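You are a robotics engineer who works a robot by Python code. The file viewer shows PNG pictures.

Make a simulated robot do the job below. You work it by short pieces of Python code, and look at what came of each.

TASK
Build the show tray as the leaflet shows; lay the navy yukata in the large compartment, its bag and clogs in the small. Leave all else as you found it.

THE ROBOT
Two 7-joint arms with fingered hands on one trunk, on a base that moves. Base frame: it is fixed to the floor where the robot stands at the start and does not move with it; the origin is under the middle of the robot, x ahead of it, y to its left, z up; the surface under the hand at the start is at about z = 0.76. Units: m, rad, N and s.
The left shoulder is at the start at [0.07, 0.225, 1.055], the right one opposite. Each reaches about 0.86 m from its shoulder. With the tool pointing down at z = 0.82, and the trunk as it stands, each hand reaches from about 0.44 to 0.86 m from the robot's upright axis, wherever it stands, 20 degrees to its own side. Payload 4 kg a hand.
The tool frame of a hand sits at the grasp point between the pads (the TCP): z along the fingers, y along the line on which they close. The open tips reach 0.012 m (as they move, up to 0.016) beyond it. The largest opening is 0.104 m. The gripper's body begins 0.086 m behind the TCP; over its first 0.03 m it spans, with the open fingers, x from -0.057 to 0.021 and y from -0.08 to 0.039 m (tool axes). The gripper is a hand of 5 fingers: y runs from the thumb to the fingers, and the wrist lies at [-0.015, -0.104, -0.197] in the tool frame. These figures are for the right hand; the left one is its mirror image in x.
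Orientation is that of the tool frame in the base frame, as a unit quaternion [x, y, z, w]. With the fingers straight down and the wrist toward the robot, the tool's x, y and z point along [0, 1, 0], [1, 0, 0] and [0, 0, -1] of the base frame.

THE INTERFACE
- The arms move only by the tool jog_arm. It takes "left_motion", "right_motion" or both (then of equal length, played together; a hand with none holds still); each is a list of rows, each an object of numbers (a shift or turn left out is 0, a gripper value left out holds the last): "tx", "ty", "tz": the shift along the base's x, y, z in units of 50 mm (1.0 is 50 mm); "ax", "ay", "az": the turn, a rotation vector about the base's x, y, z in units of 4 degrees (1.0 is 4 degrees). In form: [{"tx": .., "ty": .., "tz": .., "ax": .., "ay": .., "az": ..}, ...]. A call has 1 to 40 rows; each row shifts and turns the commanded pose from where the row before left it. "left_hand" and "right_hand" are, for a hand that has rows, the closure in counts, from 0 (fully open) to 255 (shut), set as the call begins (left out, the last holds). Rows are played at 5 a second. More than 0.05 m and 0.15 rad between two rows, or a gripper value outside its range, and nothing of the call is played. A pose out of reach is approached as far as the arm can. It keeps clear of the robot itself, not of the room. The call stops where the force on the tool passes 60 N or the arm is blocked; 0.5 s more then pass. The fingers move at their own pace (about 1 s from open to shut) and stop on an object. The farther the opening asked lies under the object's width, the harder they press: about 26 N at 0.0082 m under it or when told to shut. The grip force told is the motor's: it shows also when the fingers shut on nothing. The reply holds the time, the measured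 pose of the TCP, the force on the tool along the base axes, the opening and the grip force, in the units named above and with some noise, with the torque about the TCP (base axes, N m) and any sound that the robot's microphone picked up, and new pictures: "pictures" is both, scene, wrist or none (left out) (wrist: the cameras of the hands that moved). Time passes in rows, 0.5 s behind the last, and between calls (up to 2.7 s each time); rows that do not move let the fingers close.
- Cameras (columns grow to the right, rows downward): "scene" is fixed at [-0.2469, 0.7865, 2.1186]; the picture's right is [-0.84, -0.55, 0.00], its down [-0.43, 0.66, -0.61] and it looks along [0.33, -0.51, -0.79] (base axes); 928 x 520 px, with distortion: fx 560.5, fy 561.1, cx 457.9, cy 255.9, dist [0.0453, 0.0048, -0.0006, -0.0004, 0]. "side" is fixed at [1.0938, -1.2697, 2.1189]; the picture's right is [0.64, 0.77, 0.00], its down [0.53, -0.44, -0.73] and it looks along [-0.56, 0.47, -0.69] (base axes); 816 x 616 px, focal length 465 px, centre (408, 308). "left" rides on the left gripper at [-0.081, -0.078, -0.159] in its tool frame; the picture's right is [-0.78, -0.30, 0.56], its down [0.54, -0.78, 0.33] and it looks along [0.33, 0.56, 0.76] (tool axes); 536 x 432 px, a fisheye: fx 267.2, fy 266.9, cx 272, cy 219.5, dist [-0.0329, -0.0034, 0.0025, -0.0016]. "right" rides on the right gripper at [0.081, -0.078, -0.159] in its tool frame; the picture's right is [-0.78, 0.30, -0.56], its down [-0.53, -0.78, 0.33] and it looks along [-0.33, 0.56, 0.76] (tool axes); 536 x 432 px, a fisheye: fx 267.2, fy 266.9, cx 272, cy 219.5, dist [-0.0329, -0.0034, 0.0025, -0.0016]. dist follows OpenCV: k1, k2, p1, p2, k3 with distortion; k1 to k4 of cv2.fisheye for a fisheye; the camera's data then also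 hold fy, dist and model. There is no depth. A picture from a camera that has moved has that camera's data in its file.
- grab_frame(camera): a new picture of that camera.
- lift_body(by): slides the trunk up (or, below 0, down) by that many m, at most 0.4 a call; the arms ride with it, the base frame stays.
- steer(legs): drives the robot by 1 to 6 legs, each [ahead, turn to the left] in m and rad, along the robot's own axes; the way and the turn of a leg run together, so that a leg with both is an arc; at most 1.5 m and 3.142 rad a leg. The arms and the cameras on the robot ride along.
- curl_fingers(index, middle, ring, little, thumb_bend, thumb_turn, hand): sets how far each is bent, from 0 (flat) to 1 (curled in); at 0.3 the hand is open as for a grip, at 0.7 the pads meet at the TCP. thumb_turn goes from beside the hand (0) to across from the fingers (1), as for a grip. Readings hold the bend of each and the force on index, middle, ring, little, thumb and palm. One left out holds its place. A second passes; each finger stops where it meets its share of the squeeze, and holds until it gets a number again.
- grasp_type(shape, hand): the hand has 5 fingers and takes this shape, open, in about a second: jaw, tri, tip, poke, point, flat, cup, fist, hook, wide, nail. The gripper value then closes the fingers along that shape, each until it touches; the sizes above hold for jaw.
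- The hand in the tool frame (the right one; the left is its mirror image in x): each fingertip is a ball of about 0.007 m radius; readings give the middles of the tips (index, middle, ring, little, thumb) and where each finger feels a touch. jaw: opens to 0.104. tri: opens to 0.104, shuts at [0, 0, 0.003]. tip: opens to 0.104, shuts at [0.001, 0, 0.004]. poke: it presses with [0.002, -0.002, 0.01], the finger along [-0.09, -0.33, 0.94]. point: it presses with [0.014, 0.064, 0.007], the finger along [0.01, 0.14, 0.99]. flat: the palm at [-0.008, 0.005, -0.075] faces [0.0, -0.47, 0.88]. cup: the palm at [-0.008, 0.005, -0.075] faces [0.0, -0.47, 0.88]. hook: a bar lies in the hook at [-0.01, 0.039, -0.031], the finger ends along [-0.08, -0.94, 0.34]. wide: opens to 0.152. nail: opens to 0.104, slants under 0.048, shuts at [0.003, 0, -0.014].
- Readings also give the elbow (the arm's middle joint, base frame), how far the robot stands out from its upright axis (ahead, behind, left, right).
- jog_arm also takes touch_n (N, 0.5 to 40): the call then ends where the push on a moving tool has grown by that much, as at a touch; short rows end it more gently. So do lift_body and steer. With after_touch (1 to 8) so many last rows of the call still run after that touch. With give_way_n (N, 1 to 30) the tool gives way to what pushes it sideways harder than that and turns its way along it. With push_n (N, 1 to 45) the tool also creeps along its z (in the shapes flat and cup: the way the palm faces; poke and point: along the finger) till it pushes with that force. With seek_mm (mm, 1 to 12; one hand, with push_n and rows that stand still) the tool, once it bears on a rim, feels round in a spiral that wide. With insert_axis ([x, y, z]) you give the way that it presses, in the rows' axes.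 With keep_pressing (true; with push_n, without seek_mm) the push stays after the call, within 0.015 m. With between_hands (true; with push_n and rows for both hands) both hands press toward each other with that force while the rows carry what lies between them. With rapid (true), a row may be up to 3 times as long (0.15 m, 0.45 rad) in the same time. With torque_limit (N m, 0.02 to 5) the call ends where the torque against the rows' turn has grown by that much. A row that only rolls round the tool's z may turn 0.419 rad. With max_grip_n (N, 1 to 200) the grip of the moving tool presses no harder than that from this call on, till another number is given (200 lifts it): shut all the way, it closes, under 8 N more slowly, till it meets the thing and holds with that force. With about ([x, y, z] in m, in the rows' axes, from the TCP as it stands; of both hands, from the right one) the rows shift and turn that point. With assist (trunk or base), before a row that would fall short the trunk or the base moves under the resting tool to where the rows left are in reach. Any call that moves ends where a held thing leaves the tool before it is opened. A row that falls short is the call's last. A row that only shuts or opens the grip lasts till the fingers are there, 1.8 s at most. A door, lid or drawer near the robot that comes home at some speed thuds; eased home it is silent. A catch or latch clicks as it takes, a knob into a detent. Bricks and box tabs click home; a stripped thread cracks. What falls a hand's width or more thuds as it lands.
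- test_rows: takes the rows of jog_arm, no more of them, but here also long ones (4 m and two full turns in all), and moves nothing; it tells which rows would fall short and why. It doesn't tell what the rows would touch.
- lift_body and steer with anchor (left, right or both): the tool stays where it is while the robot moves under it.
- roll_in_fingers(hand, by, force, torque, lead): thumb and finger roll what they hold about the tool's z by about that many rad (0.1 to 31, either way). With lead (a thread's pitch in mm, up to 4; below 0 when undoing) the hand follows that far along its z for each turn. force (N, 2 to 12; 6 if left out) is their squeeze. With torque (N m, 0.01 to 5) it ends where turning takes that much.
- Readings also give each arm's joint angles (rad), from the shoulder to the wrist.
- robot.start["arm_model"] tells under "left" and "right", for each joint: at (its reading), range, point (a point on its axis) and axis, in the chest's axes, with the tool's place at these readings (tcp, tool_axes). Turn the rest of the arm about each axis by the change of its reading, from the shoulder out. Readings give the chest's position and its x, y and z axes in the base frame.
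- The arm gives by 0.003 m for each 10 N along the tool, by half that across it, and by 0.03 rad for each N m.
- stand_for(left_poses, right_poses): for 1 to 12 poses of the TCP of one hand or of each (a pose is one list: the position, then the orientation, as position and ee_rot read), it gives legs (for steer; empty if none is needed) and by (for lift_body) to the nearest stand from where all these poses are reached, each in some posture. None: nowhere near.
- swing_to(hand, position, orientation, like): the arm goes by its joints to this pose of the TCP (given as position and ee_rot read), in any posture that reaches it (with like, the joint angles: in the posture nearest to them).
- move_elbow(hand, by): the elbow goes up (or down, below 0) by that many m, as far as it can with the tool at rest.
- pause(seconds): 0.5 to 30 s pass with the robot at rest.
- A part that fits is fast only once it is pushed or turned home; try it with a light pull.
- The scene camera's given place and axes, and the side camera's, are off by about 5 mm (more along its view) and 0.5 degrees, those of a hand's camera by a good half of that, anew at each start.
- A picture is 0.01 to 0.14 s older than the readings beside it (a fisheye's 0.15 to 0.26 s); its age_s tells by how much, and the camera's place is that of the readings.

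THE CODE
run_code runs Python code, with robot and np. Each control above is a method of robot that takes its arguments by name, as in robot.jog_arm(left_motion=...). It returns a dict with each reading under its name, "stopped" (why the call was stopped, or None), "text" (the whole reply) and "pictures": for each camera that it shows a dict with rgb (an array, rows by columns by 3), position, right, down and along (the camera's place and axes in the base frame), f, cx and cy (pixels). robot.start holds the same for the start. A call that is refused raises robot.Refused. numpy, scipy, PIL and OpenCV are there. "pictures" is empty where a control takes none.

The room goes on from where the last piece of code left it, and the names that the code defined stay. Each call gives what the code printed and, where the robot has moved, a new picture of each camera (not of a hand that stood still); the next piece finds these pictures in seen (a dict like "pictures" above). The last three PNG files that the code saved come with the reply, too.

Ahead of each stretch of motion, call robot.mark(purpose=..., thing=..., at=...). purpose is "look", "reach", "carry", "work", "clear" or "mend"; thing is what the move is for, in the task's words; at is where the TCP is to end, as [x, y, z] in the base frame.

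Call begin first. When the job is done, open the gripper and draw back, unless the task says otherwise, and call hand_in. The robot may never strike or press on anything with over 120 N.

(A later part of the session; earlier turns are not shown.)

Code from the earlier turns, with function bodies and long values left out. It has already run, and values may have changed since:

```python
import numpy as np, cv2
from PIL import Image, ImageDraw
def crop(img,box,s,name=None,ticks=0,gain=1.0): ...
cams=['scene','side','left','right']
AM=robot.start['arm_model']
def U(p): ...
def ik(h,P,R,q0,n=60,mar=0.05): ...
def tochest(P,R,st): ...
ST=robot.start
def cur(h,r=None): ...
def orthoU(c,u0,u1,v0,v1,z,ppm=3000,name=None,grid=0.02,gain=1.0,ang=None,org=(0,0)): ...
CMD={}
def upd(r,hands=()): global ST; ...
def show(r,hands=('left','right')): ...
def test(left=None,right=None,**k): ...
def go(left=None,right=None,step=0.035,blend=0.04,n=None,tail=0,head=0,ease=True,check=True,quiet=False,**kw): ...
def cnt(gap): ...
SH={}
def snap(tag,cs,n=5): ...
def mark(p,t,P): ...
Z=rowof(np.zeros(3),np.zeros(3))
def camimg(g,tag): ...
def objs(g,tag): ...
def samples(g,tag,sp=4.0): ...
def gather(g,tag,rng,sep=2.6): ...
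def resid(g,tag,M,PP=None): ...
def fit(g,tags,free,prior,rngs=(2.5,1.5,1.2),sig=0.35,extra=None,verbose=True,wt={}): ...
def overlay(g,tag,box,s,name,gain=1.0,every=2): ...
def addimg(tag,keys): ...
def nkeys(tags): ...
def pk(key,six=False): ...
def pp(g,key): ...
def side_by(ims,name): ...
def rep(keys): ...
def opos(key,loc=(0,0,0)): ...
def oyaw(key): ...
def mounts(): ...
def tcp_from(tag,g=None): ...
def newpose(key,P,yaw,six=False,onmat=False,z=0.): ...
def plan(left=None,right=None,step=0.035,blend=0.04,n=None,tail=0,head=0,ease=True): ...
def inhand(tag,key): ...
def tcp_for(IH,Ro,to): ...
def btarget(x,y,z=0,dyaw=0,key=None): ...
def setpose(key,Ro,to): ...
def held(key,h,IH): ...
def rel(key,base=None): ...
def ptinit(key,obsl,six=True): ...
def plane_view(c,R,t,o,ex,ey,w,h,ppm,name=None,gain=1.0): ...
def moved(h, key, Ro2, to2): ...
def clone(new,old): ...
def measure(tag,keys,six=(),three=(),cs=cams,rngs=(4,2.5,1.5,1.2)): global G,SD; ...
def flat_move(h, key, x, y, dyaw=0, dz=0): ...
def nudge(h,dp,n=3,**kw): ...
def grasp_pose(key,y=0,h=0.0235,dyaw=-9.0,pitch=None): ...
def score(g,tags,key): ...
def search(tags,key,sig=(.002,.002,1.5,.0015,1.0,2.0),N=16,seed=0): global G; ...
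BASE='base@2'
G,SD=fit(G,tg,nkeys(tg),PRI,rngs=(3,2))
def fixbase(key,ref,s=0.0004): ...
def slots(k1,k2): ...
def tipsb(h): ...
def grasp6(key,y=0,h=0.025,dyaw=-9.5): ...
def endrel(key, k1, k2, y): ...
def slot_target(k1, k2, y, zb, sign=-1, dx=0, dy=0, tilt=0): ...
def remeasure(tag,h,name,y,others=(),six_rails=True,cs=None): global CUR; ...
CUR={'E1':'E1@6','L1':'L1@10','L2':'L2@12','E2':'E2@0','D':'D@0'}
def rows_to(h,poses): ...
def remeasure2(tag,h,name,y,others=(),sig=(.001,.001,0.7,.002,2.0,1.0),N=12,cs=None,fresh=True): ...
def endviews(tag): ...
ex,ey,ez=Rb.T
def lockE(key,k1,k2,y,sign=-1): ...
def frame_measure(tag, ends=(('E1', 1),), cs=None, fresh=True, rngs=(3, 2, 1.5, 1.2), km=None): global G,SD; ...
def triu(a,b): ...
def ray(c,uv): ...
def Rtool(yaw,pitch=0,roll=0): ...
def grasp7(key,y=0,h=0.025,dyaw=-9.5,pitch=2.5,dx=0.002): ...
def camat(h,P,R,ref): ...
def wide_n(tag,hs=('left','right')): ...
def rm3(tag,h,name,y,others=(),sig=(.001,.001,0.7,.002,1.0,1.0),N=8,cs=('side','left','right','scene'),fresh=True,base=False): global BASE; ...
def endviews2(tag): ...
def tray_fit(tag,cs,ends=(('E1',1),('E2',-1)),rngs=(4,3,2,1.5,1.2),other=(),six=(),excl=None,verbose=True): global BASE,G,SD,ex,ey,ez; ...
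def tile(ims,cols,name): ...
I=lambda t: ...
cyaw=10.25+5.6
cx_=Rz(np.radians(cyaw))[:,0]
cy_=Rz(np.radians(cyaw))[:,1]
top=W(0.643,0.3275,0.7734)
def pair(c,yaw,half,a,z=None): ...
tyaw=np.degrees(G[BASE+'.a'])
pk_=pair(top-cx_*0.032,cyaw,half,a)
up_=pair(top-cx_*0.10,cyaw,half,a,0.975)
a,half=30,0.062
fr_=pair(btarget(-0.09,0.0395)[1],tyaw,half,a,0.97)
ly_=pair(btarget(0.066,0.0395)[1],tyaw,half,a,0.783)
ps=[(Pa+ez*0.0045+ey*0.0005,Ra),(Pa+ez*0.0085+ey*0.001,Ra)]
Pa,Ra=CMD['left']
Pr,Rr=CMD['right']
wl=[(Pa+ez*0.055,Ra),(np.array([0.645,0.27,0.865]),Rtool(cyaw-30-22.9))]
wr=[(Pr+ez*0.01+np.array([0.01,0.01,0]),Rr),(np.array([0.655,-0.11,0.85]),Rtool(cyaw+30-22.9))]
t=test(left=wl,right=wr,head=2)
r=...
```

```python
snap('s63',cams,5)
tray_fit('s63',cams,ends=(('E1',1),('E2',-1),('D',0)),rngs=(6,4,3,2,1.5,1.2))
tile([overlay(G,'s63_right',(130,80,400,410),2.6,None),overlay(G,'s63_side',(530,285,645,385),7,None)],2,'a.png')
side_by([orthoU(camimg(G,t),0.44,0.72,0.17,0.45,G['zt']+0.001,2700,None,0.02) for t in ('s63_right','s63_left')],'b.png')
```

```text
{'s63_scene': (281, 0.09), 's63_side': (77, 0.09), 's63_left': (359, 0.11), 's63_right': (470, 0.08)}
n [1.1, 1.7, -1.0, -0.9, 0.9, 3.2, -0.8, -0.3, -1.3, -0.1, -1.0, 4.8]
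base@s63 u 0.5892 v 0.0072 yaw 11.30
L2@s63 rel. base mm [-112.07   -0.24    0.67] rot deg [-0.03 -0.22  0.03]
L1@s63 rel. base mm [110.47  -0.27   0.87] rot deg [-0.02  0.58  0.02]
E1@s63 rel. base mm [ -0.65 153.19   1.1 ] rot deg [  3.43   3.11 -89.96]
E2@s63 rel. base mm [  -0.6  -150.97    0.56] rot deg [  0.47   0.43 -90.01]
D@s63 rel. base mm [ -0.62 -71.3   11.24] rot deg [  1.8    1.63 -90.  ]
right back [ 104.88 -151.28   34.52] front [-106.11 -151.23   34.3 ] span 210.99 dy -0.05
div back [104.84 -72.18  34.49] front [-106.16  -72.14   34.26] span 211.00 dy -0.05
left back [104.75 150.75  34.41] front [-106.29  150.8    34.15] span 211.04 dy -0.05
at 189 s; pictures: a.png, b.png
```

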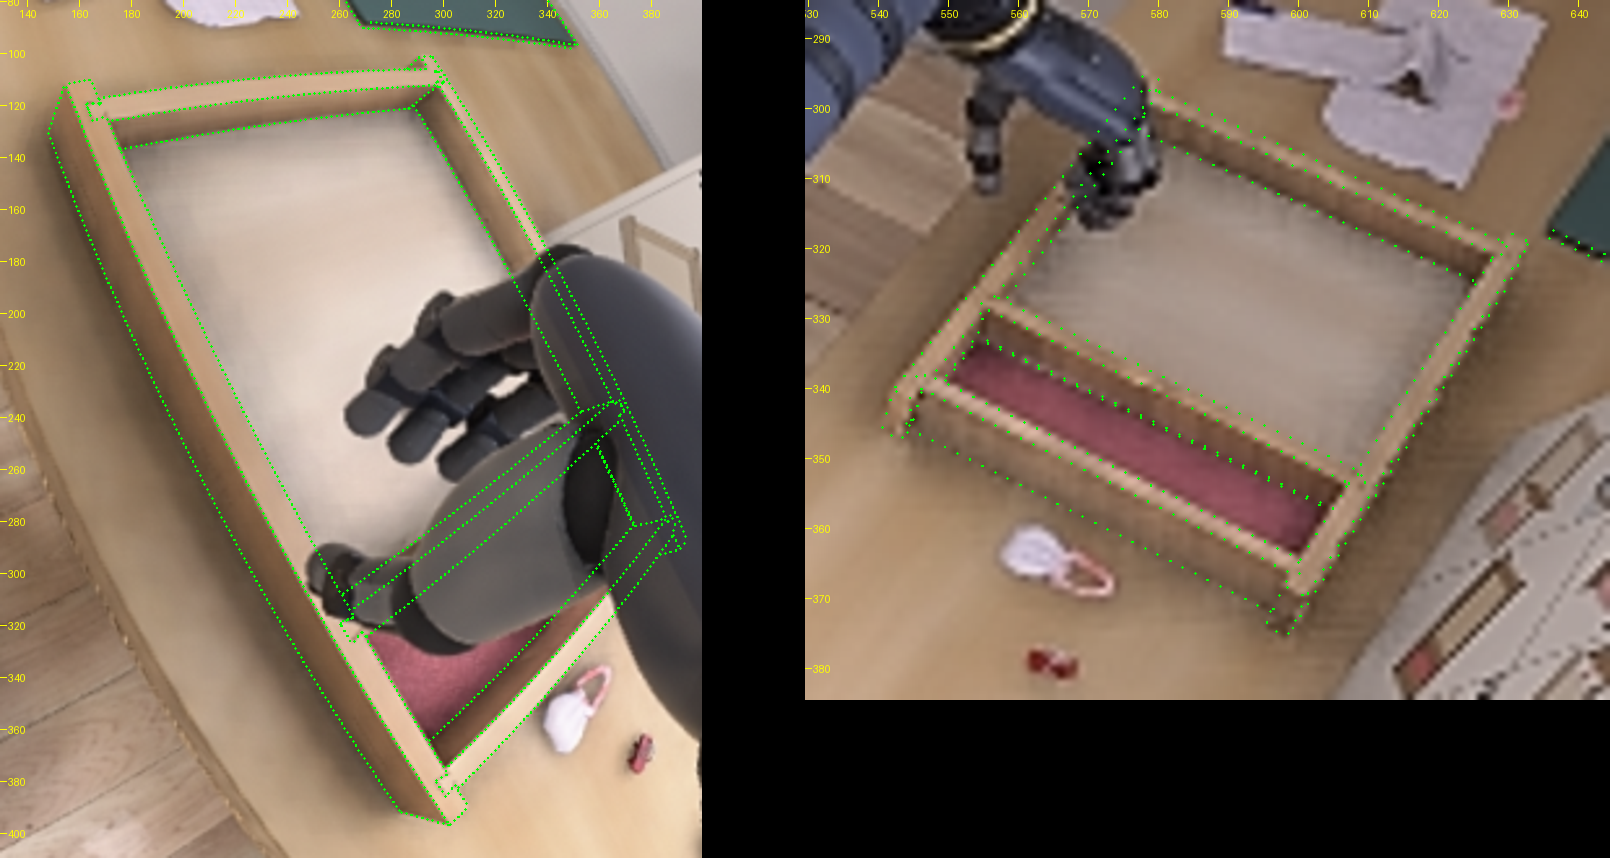

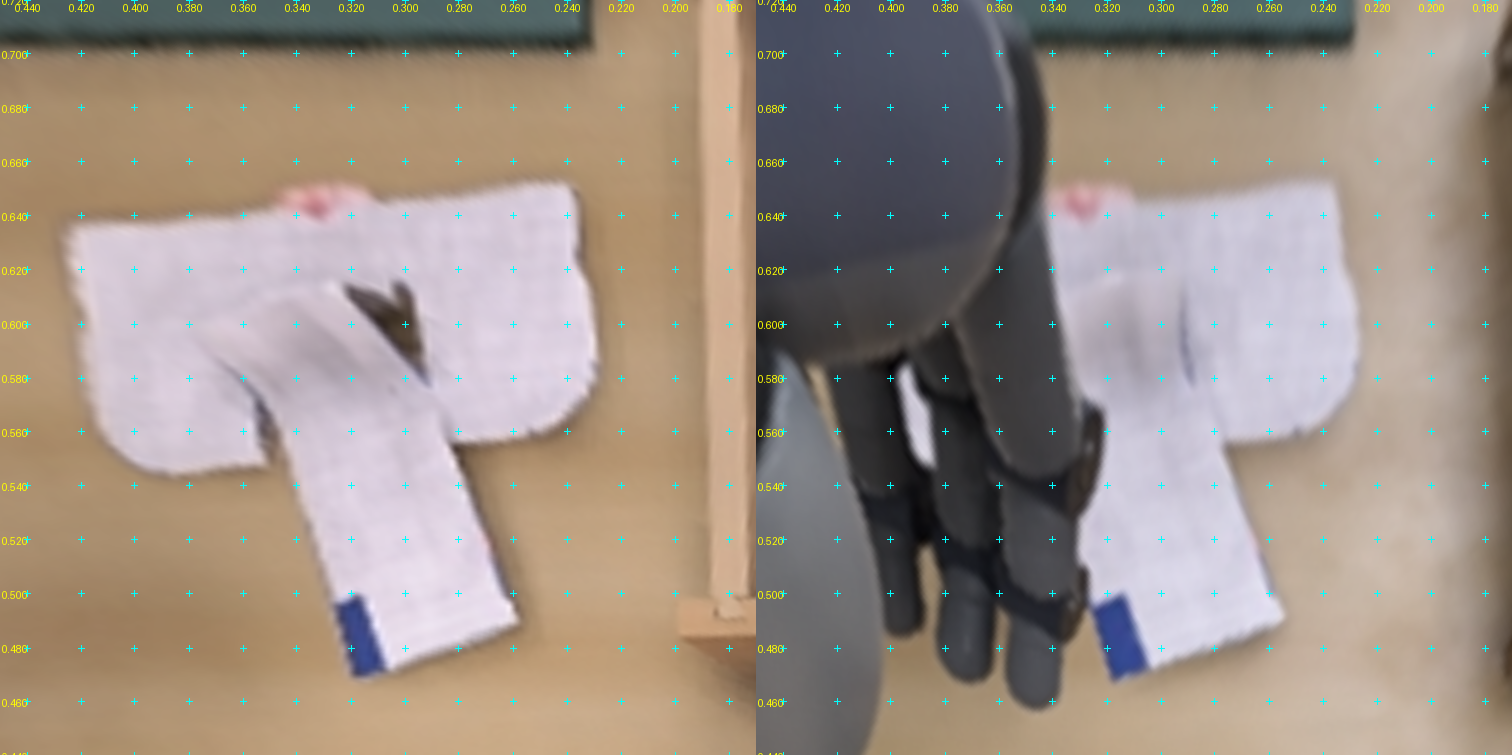

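```python
setpose(CUR['E1'],*slot_target(CUR['L1'],CUR['L2'],G['se'],-G['H']))
tile([overlay(G,'s63_left',(240,60,380,135),10,None,1.0,3),crop(SH['s63_left'],(240,60,380,135),10,None,10,1.0)],1,'a.png')
tile([overlay(G,'s63_right',(145,92,315,152),9,None,1.0,3),crop(SH['s63_right'],(145,92,315,152),9,None,10,1.0)],1,'b.png')
```

```text
at 189 s; pictures: a.png, b.png
```

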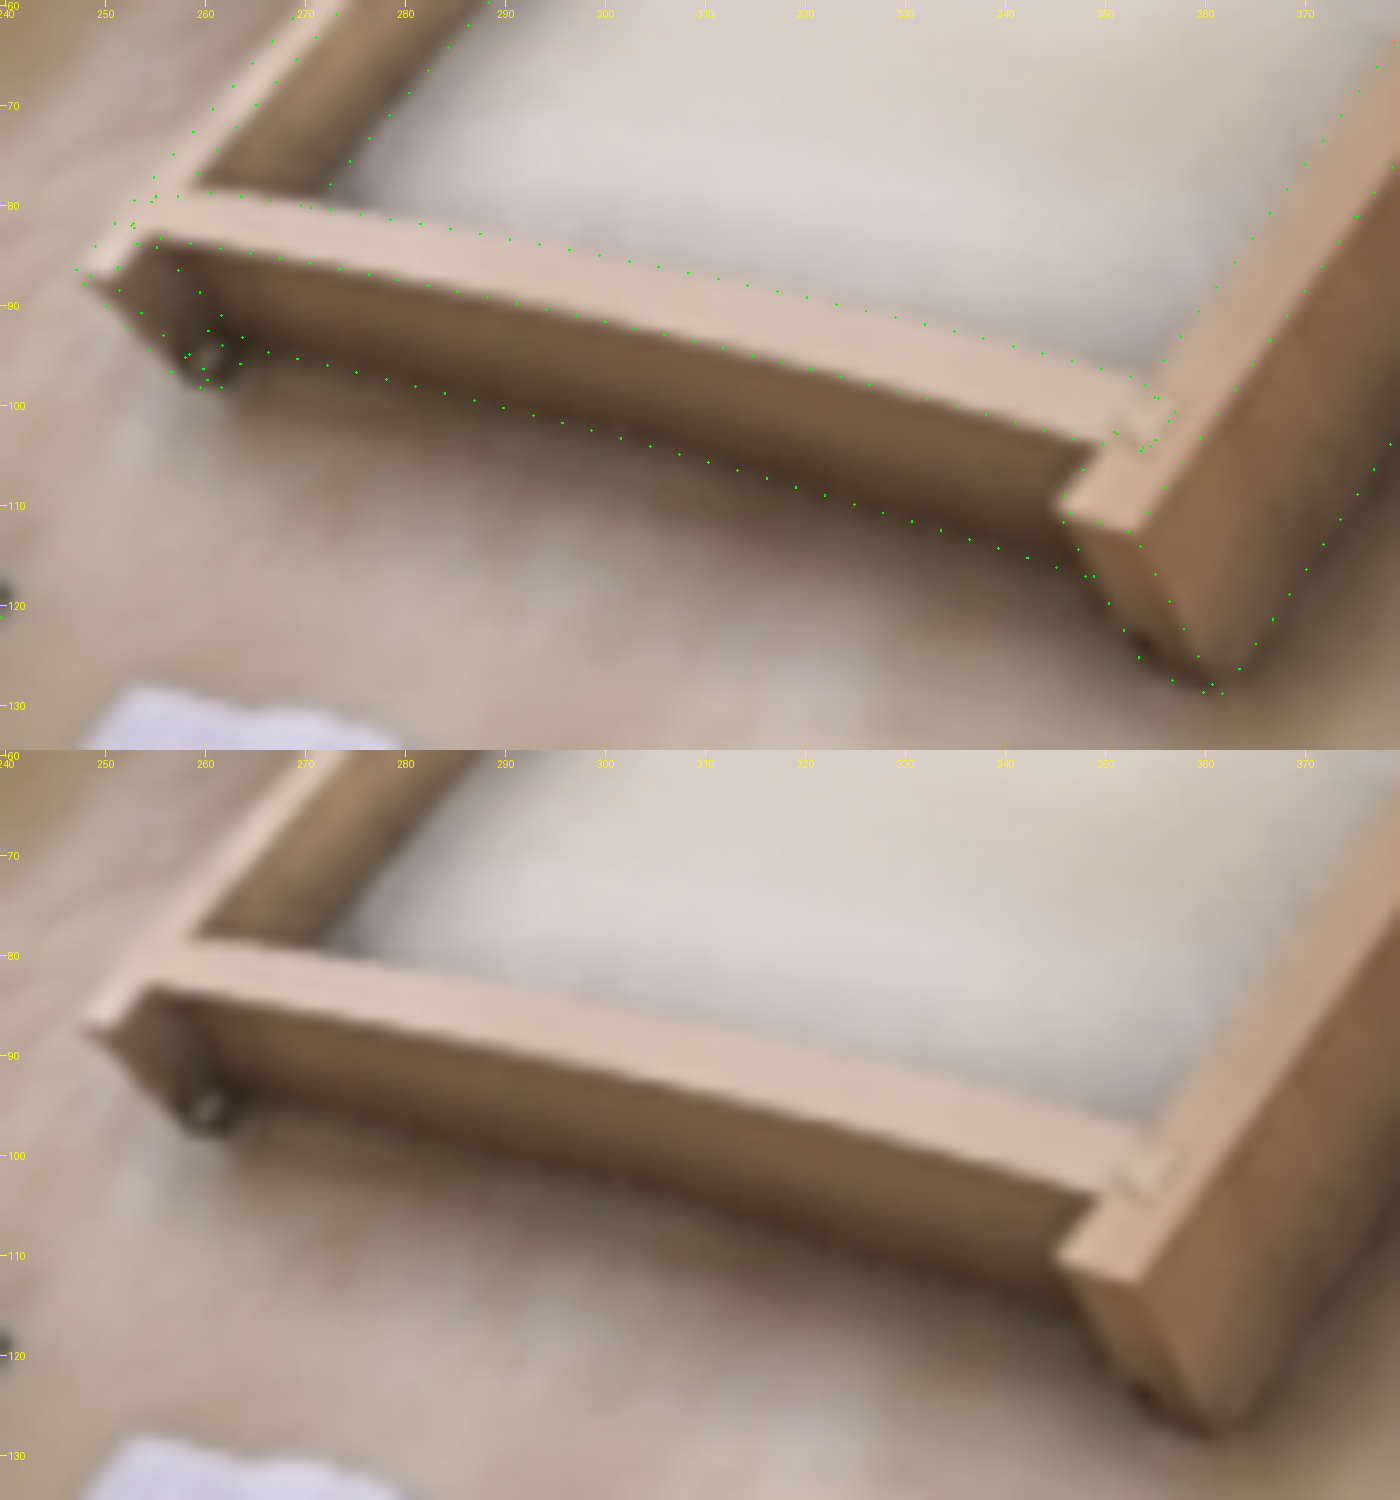

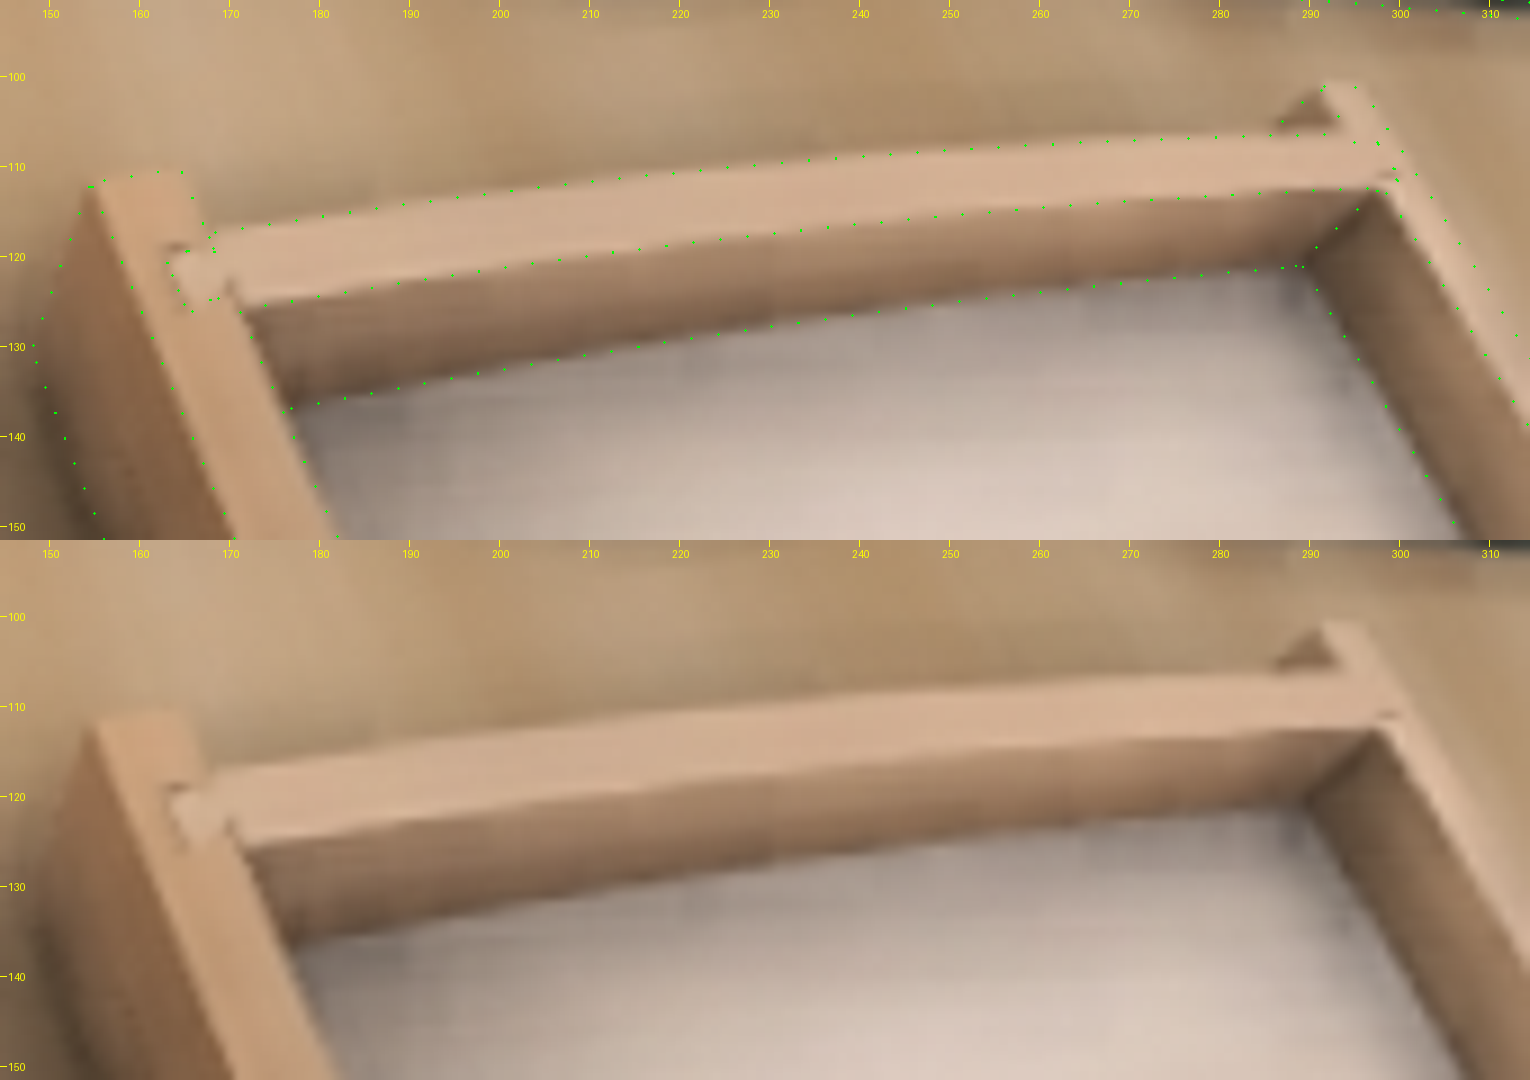

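```python
tyaw=np.degrees(G[BASE+'.a'])
def testlong(L,Rr):
    return robot.test_rows(left_motion=rows_to('left',L),right_motion=rows_to('right',Rr))['text'].split('left fingertips')[0][:700]
for a,half in((30,0.062),(25,0.064),(35,0.062),(30,0.066)):
    hv_=pair(top-cx_*0.030,cyaw,half,a,0.81); pk_=pair(top-cx_*0.030,cyaw,half,a); up_=pair(top-cx_*0.10,cyaw,half,a,0.97)
    fr_=pair(btarget(-0.09,0.0395)[1],tyaw,half,a,0.97); md_=pair(btarget(0.0,0.0395)[1],tyaw,half,a,0.88); ly_=pair(btarget(0.066,0.0395)[1],tyaw,half,a,0.783)
    S_=(hv_,pk_,up_,fr_,md_,ly_)
    print(a,half,testlong([p[0] for p in S_],[p[1] for p in S_]))
```

```text
30 0.062 every row is in reach

25 0.064 every row is in reach

35 0.062 every row is in reach

30 0.066 every row is in reach
at 189 s; pictures: scene, side
```

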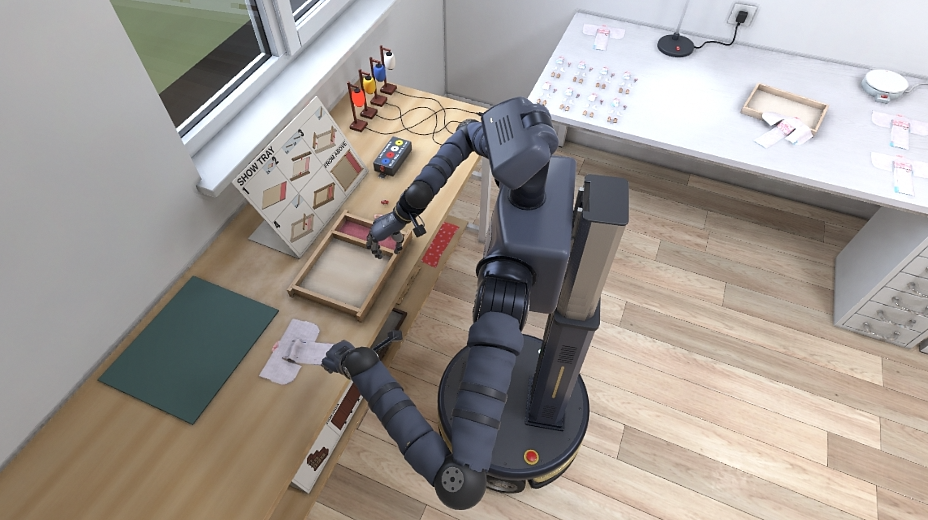

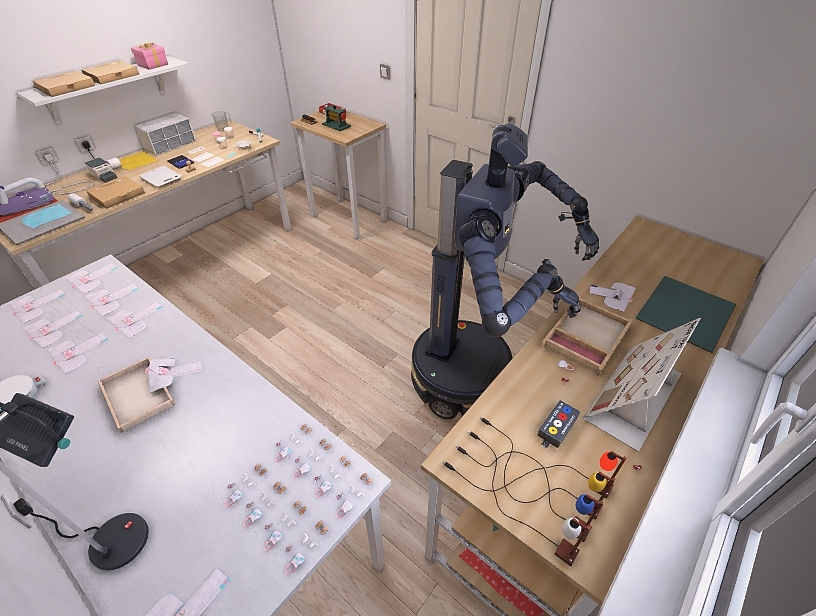

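```python
a=27
pc=top-cx_*0.031
hv_=pair(pc,cyaw,0.067,a,0.785); h2_=pair(pc-cx_*0.01,cyaw,0.072,a,0.835)
mark('reach','navy yukata',pair(pc,cyaw,0.067,a)[0][0])
r=go(left=[h2_[0],hv_[0]],right=[h2_[1],hv_[1]],tail=2,step=0.04)
snap('s64',cams,3)
for c in cams: addimg('s64_'+c,['mat@0'])
print([np.round(U(p),3) for p in tipsb('left')]); print([np.round(U(p),3) for p in tipsb('right')])
def orthoT(t,z,box=(0.44,0.72,0.17,0.45),ppm=2700,pts=()):
    im=orthoU(camimg(G,t),*box,z,ppm,None,0.02); d=ImageDraw.Draw(im)
    for p in pts:
        u=U(p); X,Y=(box[3]-u[1])*ppm,(box[1]-u[0])*ppm; d.ellipse([X-4,Y-4,X+4,Y+4],fill=(255,0,0))
    return im
side_by([orthoT(t,G['zt']+0.001,pts=list(tipsb('left'))+list(tipsb('right'))) for t in ('s44_scene','s64_side')],'b.png')
```

```text
> left joints allow a turn about the tool's z of: [1.047, -2.618]
  > right joints allow a turn about the tool's z of: [0.524, -1.047]
left uvz [0.6072 0.3933 0.7849] yaw -11.28 err mm [ 1.6  2.2 -0.1] rot [ 0.    0.   -0.13] F [ 0.1 -0.4  0.2] M [-0.02  0.   -0.04] gap 0.0351 grip 0.1 [0.0, 0.0, 0.1, 0.0, 0.1, 0.1] elbow [0.2  0.45 0.98]
right uvz [0.6187 0.257  0.7851] yaw 42.82 err mm [ 0.  -0.8  0.1] rot [-0.22 -0.13 -0.03] F [-0.7  0.5 -0.5] M [-0.04 -0.    0.01] gap 0.0313 grip 0.1 [0.1, 0.0, 0.0, 0.0, 0.0, 0.0] elbow [ 0.43 -0.1   1.03]
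t 191.9 base [0.0459, 0.0006, 0.404] chest z 1.1729
[array([109.857, 358.26 ,  22.1  ]), array([119.584, 371.859,  21.4  ]), array([129.243, 384.43 ,  26.   ]), array([139.821, 396.765,  37.3  ]), array([ 73.271, 389.722,  23.5  ])]
[array([ 98.33 , 253.058,  20.97 ]), array([103.611, 237.841,  21.942]), array([111.139, 221.262,  26.323]), array([118.303, 210.588,  38.379]), array([ 55.272, 229.974,  23.107])]
at 192 s; pictures: scene, right, left, side, b.png
```

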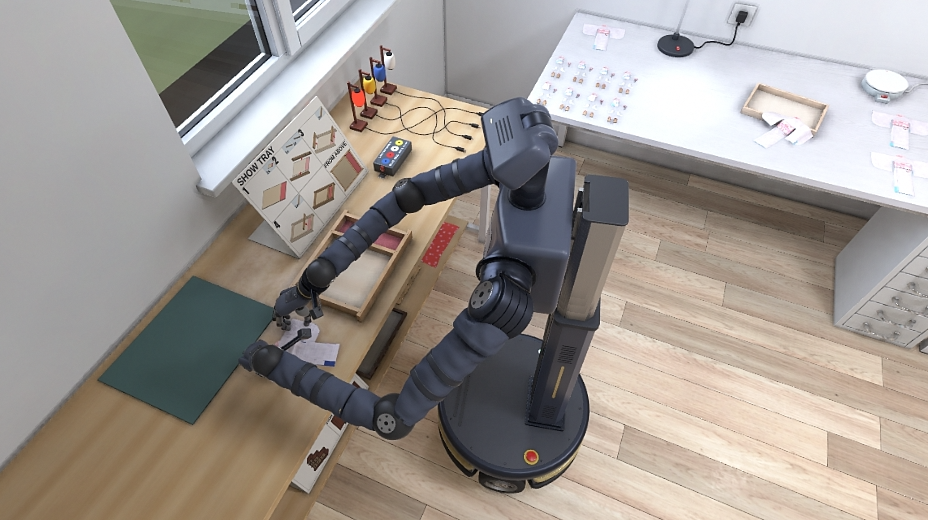

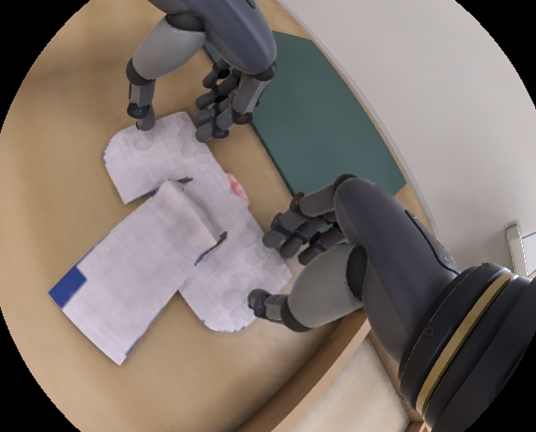

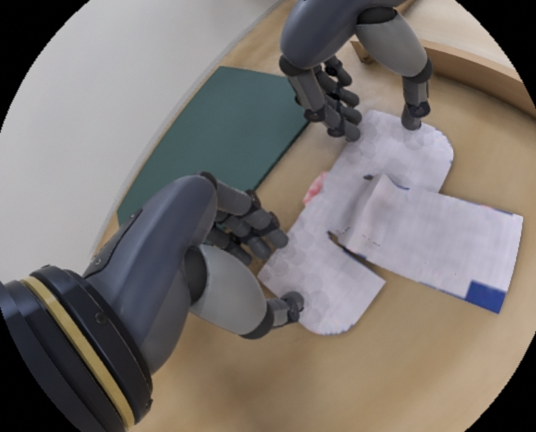

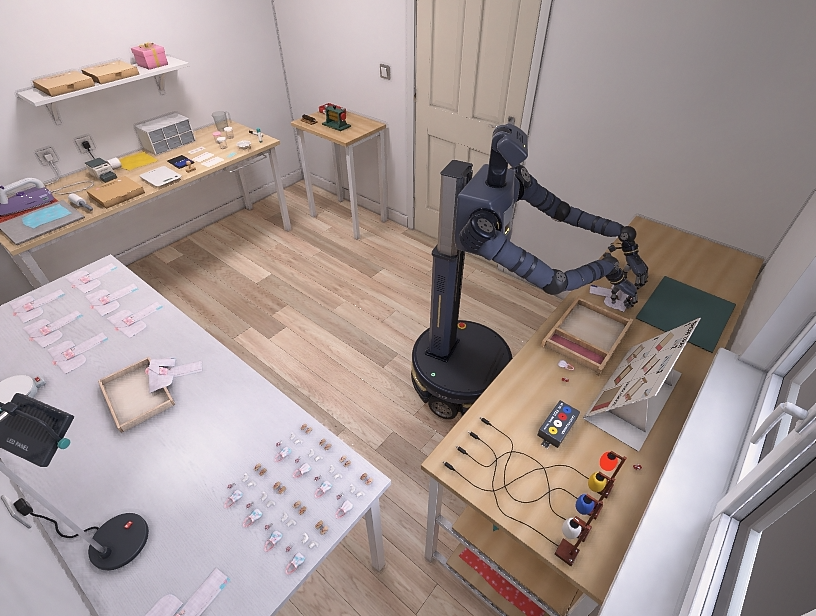

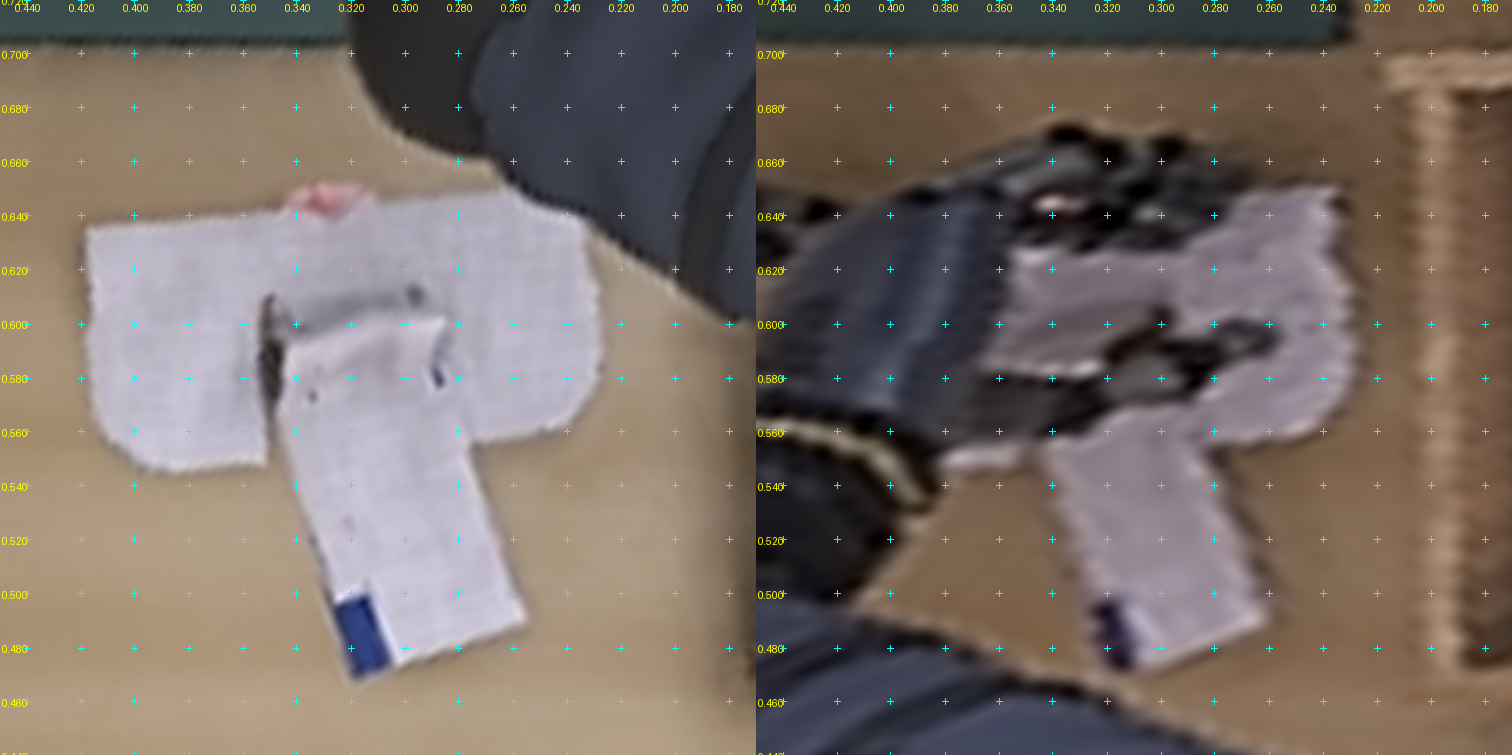

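```python
def tipsw(h):
    P,R=cur(h); return np.array(ST[h+'_fingertips'])@R.T+P
for h in('left','right'): print(h,np.round([U(p) for p in tipsw(h)],3).tolist())
dn=pair(pc-cx_*0.001,cyaw,0.066,a,0.7725)
mark('reach','navy yukata',dn[0][0])
r=go(left=[dn[0]],right=[dn[1]],n=3,tail=1,check=False)
r=robot.jog_arm(left_motion=[Z]*3,right_motion=[Z]*3,push_n=4); upd(r); show(r)
for h in('left','right'): print(h,np.round([U(p) for p in tipsw(h)],3).tolist())
```

```text
left [[0.627, 0.38, 0.781], [0.634, 0.395, 0.78], [0.641, 0.409, 0.785], [0.649, 0.424, 0.796], [0.585, 0.404, 0.783]]
right [[0.636, 0.275, 0.78], [0.644, 0.261, 0.781], [0.655, 0.246, 0.785], [0.664, 0.237, 0.797], [0.598, 0.244, 0.782]]
  > left joints allow a turn about the tool's z of: [0.873, -2.618]
  > right joints allow a turn about the tool's z of: [0.524, -1.047]
left uvz [0.6052 0.3916 0.7733] yaw -11.28 err mm [0.5 1.5 0.8] rot [ 0.    0.   -0.13] F [-0.2 -0.2  1.3] M [ 0.01 -0.   -0.01] gap 0.0351 grip 0.1 [0.0, 0.0, 0.0, 0.0, 0.0, 0.0] elbow [0.2  0.45 0.97]
right uvz [0.6179 0.2605 0.7742] yaw 42.82 err mm [0.3 1.8 1.7] rot [-0.22 -0.13 -0.03] F [-0.3 -1.1  0.3] M [ 0.02 -0.01 -0.02] gap 0.0338 grip 0.0 [0.0, 0.0, 0.0, 0.0, 0.0, 0.0] elbow [ 0.43 -0.1   1.03]
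t 193.2 base [0.0459, 0.0006, 0.404] chest z 1.1724
  > left joints allow a turn about the tool's z of: [0.873, -2.618]
  > right joints allow a turn about the tool's z of: [0.524, -1.047]
left uvz [0.6066 0.3929 0.773 ] yaw -11.20 err mm [1.9 2.9 0.5] rot [ 0.07 -0.36 -0.05] F [0.4 0.2 6.4] M [ 0.01  0.06 -0.01] gap 0.0346 grip 0.0 [0.0, 0.0, 0.0, 0.0, 0.0, 0.1] elbow [0.2  0.45 0.97]
right uvz [0.617  0.2603 0.7724] yaw 42.82 err mm [-0.6  1.6 -0.1] rot [-0.22 -0.13 -0.03] F [ 0.1 -0.1  3.5] M [-0.03  0.09  0.  ] gap 0.034 grip 0.0 [0.1, 0.1, 0.1, 0.1, 0.1, 0.1] elbow [ 0.44 -0.1   1.03]
t 194.3 base [0.0459, 0.0006, 0.404] chest z 1.174
left [[0.626, 0.38, 0.769], [0.633, 0.395, 0.769], [0.64, 0.409, 0.773], [0.648, 0.423, 0.785], [0.584, 0.403, 0.77]]
right [[0.634, 0.279, 0.768], [0.642, 0.264, 0.768], [0.653, 0.249, 0.773], [0.662, 0.24, 0.785], [0.597, 0.247, 0.769]]
at 194 s; pictures: scene, right, left, side
```

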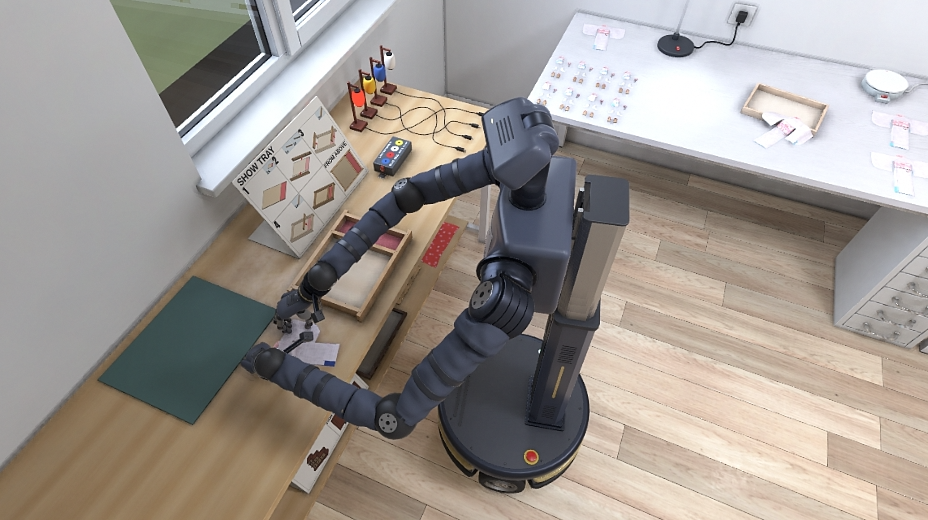

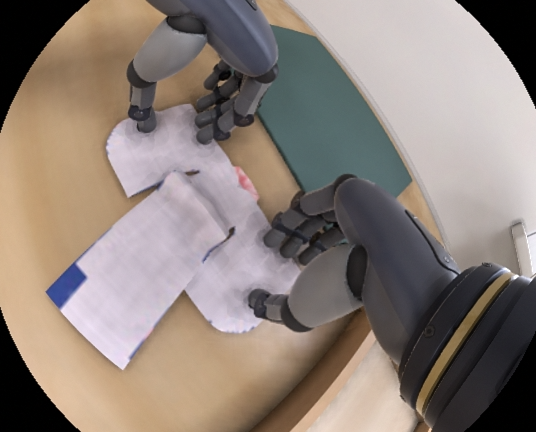

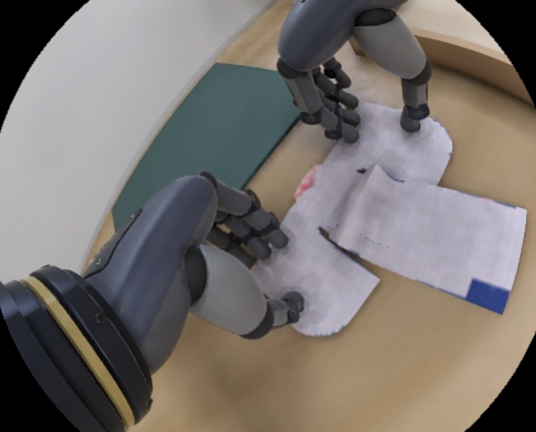

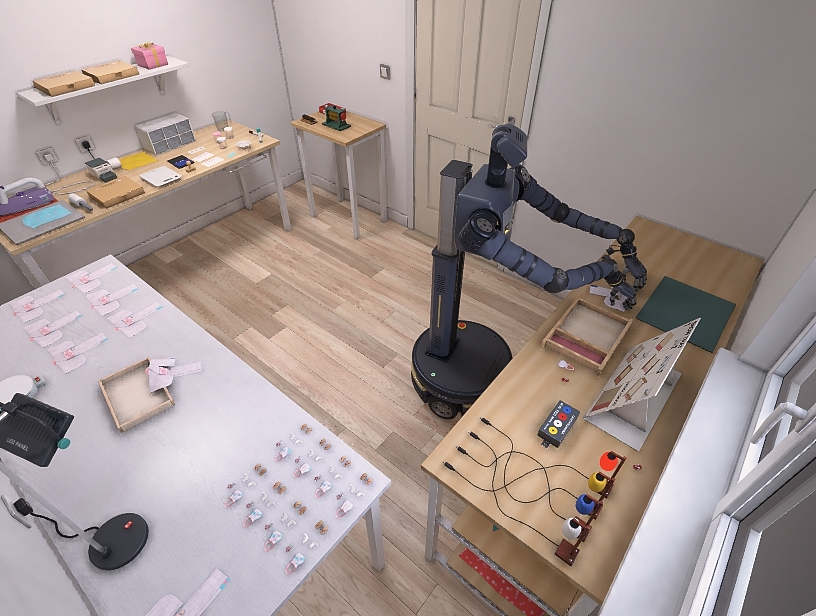

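```python
def row(d): return dict(tx=float(d[0]/0.05),ty=float(d[1]/0.05),tz=float(d[2]/0.05))
mark('work','navy yukata',cur('left')[0])
dl=-cy_*0.0025
r=robot.jog_arm(left_motion=[row(dl),row(dl)]+[Z]*4,right_motion=[row(-dl),row(-dl)]+[Z]*4,push_n=4,left_hand=255,right_hand=255); upd(r); show(r)
for h in('left','right'):
    print(h,np.round([U(p) for p in tipsw(h)],3).tolist(),r.get(h+'_touch')); CMD[h]=(cur(h)[0],CMD[h][1])
snap('s65',['left','right'],3)
tile([crop(SH['s65_left'],(210,70,536,370),2.4,None,20),crop(SH['s65_right'],(20,70,346,370),2.4,None,20)],2,'a.png')
```

```text
> left joints allow a turn about the tool's z of: [1.047, -2.618]
  > right joints allow a turn about the tool's z of: [0.524, -0.873]
left uvz [0.6077 0.3845 0.7748] yaw -11.20 err mm [ 3.  -5.6  2.3] rot [ 0.07 -0.36 -0.05] F [-0.2 -1.4  4.9] M [ 0.04 -0.01 -0.04] gap 0.0001 grip 22.2 [0.1, 0.0, 0.1, 0.0, 0.1, 0.0] elbow [0.2  0.44 0.97]
right uvz [0.617 0.266 0.773] yaw 42.82 err mm [-0.6  7.3  0.5] rot [-0.13 -0.19 -0.03] F [-1.5  1.4  2.8] M [-0.03  0.05 -0.01] gap 0.0 grip 23.0 [0.2, 0.0, 0.0, 0.0, 0.0, 0.1] elbow [ 0.43 -0.09  1.03]
t 196.0 base [0.0459, 0.0006, 0.404] chest z 1.1739
left [[0.61, 0.377, 0.77], [0.616, 0.394, 0.769], [0.618, 0.41, 0.775], [0.625, 0.423, 0.787], [0.599, 0.39, 0.77]] None
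right [[0.617, 0.275, 0.768], [0.626, 0.259, 0.768], [0.632, 0.243, 0.774], [0.642, 0.23, 0.786], [0.608, 0.261, 0.769]] None
at 196 s; pictures: scene, right, left, side, a.png
```

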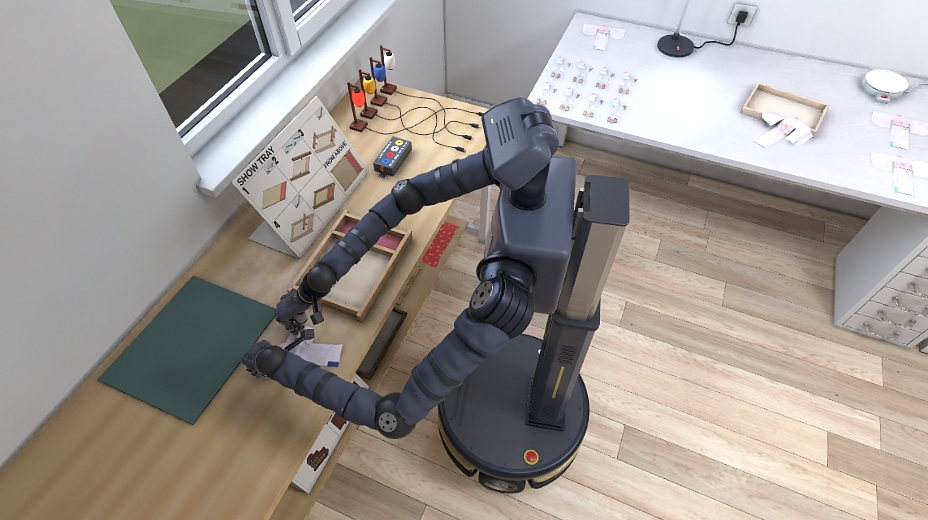

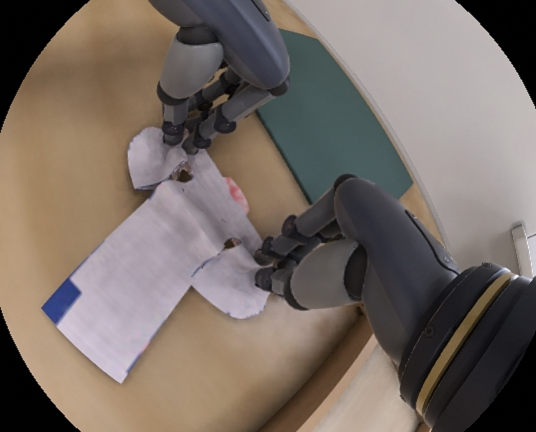

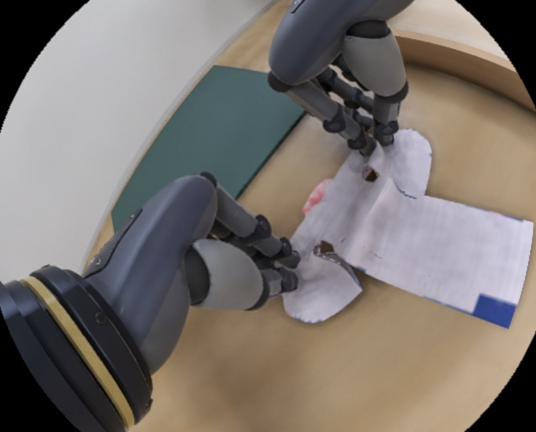

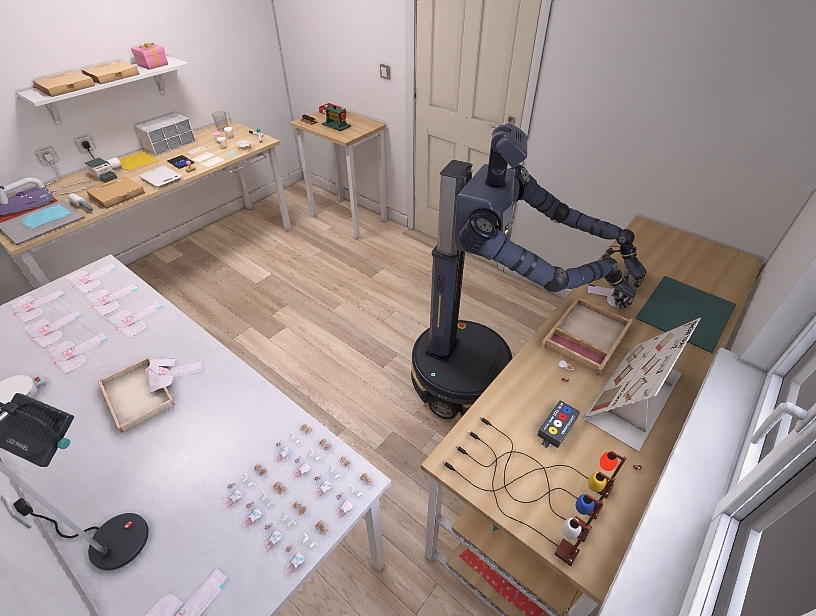

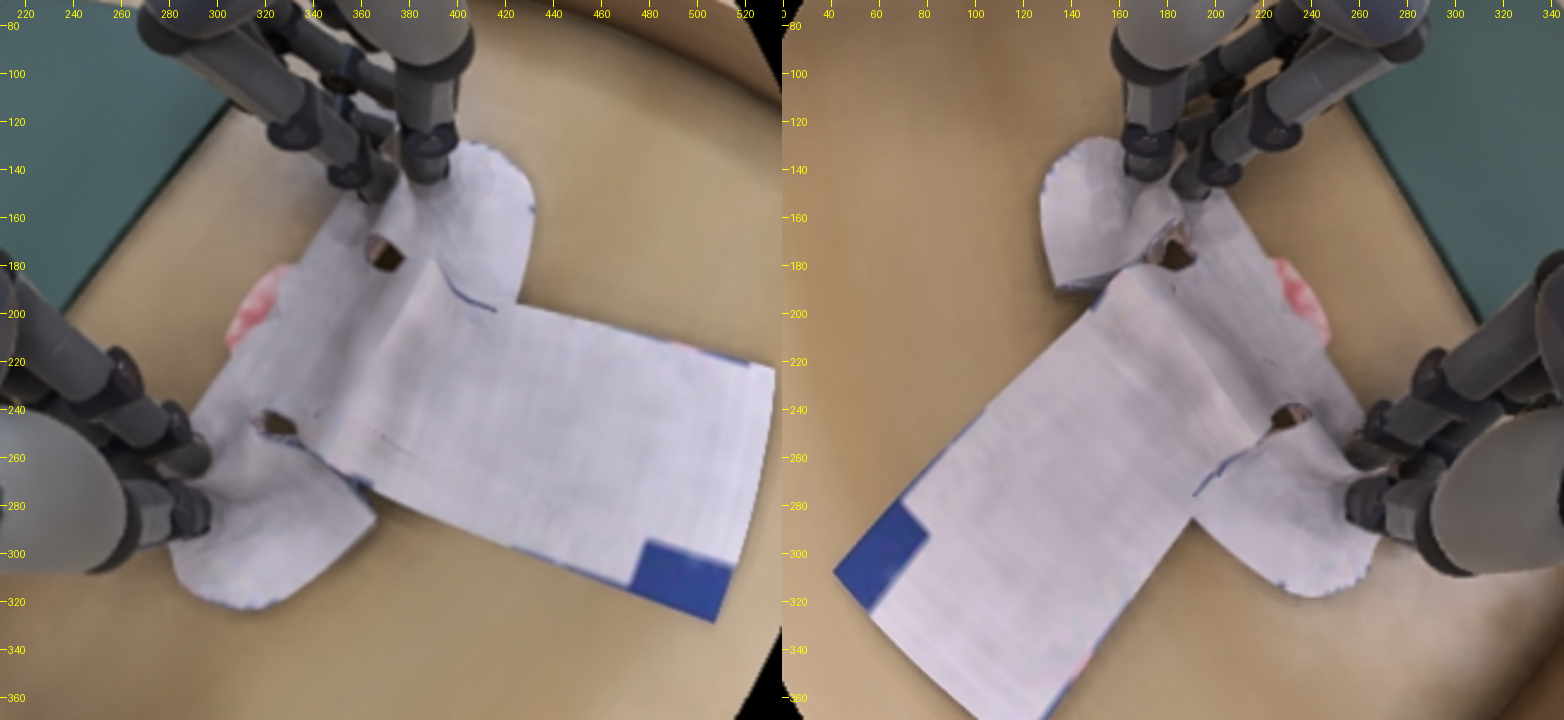

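```python
c0=pc-cx_*0.001; half=0.061
p0=pair(c0,cyaw,half,a,0.771); CMD['left'],CMD['right']=p0
p1=pair(c0-cx_*0.005,cyaw,half,a,0.80); p2=pair(c0-cx_*0.06,cyaw,half,a,0.90); p3=pair(c0-cx_*0.10,cyaw,half,a,0.985)
S_=(p1,p2,p3)
mark('carry','navy yukata',p3[0][0])
r=go(left=[p[0] for p in S_],right=[p[1] for p in S_],step=0.025,tail=2)
snap('s66',cams,3)
tile([crop(SH['s66_side'],(570,220,670,330),7,None,10,1.2),crop(SH['s66_scene'],(250,270,370,390),6,None,10,1.1)],2,'a.png')
```

```text
> left joints allow a turn about the tool's z of: [2.967, -2.793]
  > right joints allow a turn about the tool's z of: [1.047, -2.094]
left uvz [0.506  0.3767 0.9833] yaw -11.28 err mm [ 0.3  1.3 -1.7] rot [ 0.01 -0.26 -0.13] F [-0.6 -1.6 -0.4] M [-0.01  0.    0.01] gap 0.0001 grip 26.0 [0.1, 0.0, 0.0, 0.0, 0.1, 0.1] elbow [0.15 0.51 1.03]
right uvz [0.5192 0.2537 0.985 ] yaw 42.87 err mm [ 1.6 -0.3  0. ] rot [-0.29 -0.22  0.02] F [-0.2  2.1  0.7] M [ 0.06 -0.02 -0.04] gap 0.0 grip 25.5 [0.0, 0.0, 0.0, 0.0, 0.0, 0.0] elbow [ 0.47 -0.12  1.13]
t 199.3 base [0.0459, 0.0006, 0.404] chest z 1.1717
at 201 s; pictures: scene, right, left, side, a.png
```

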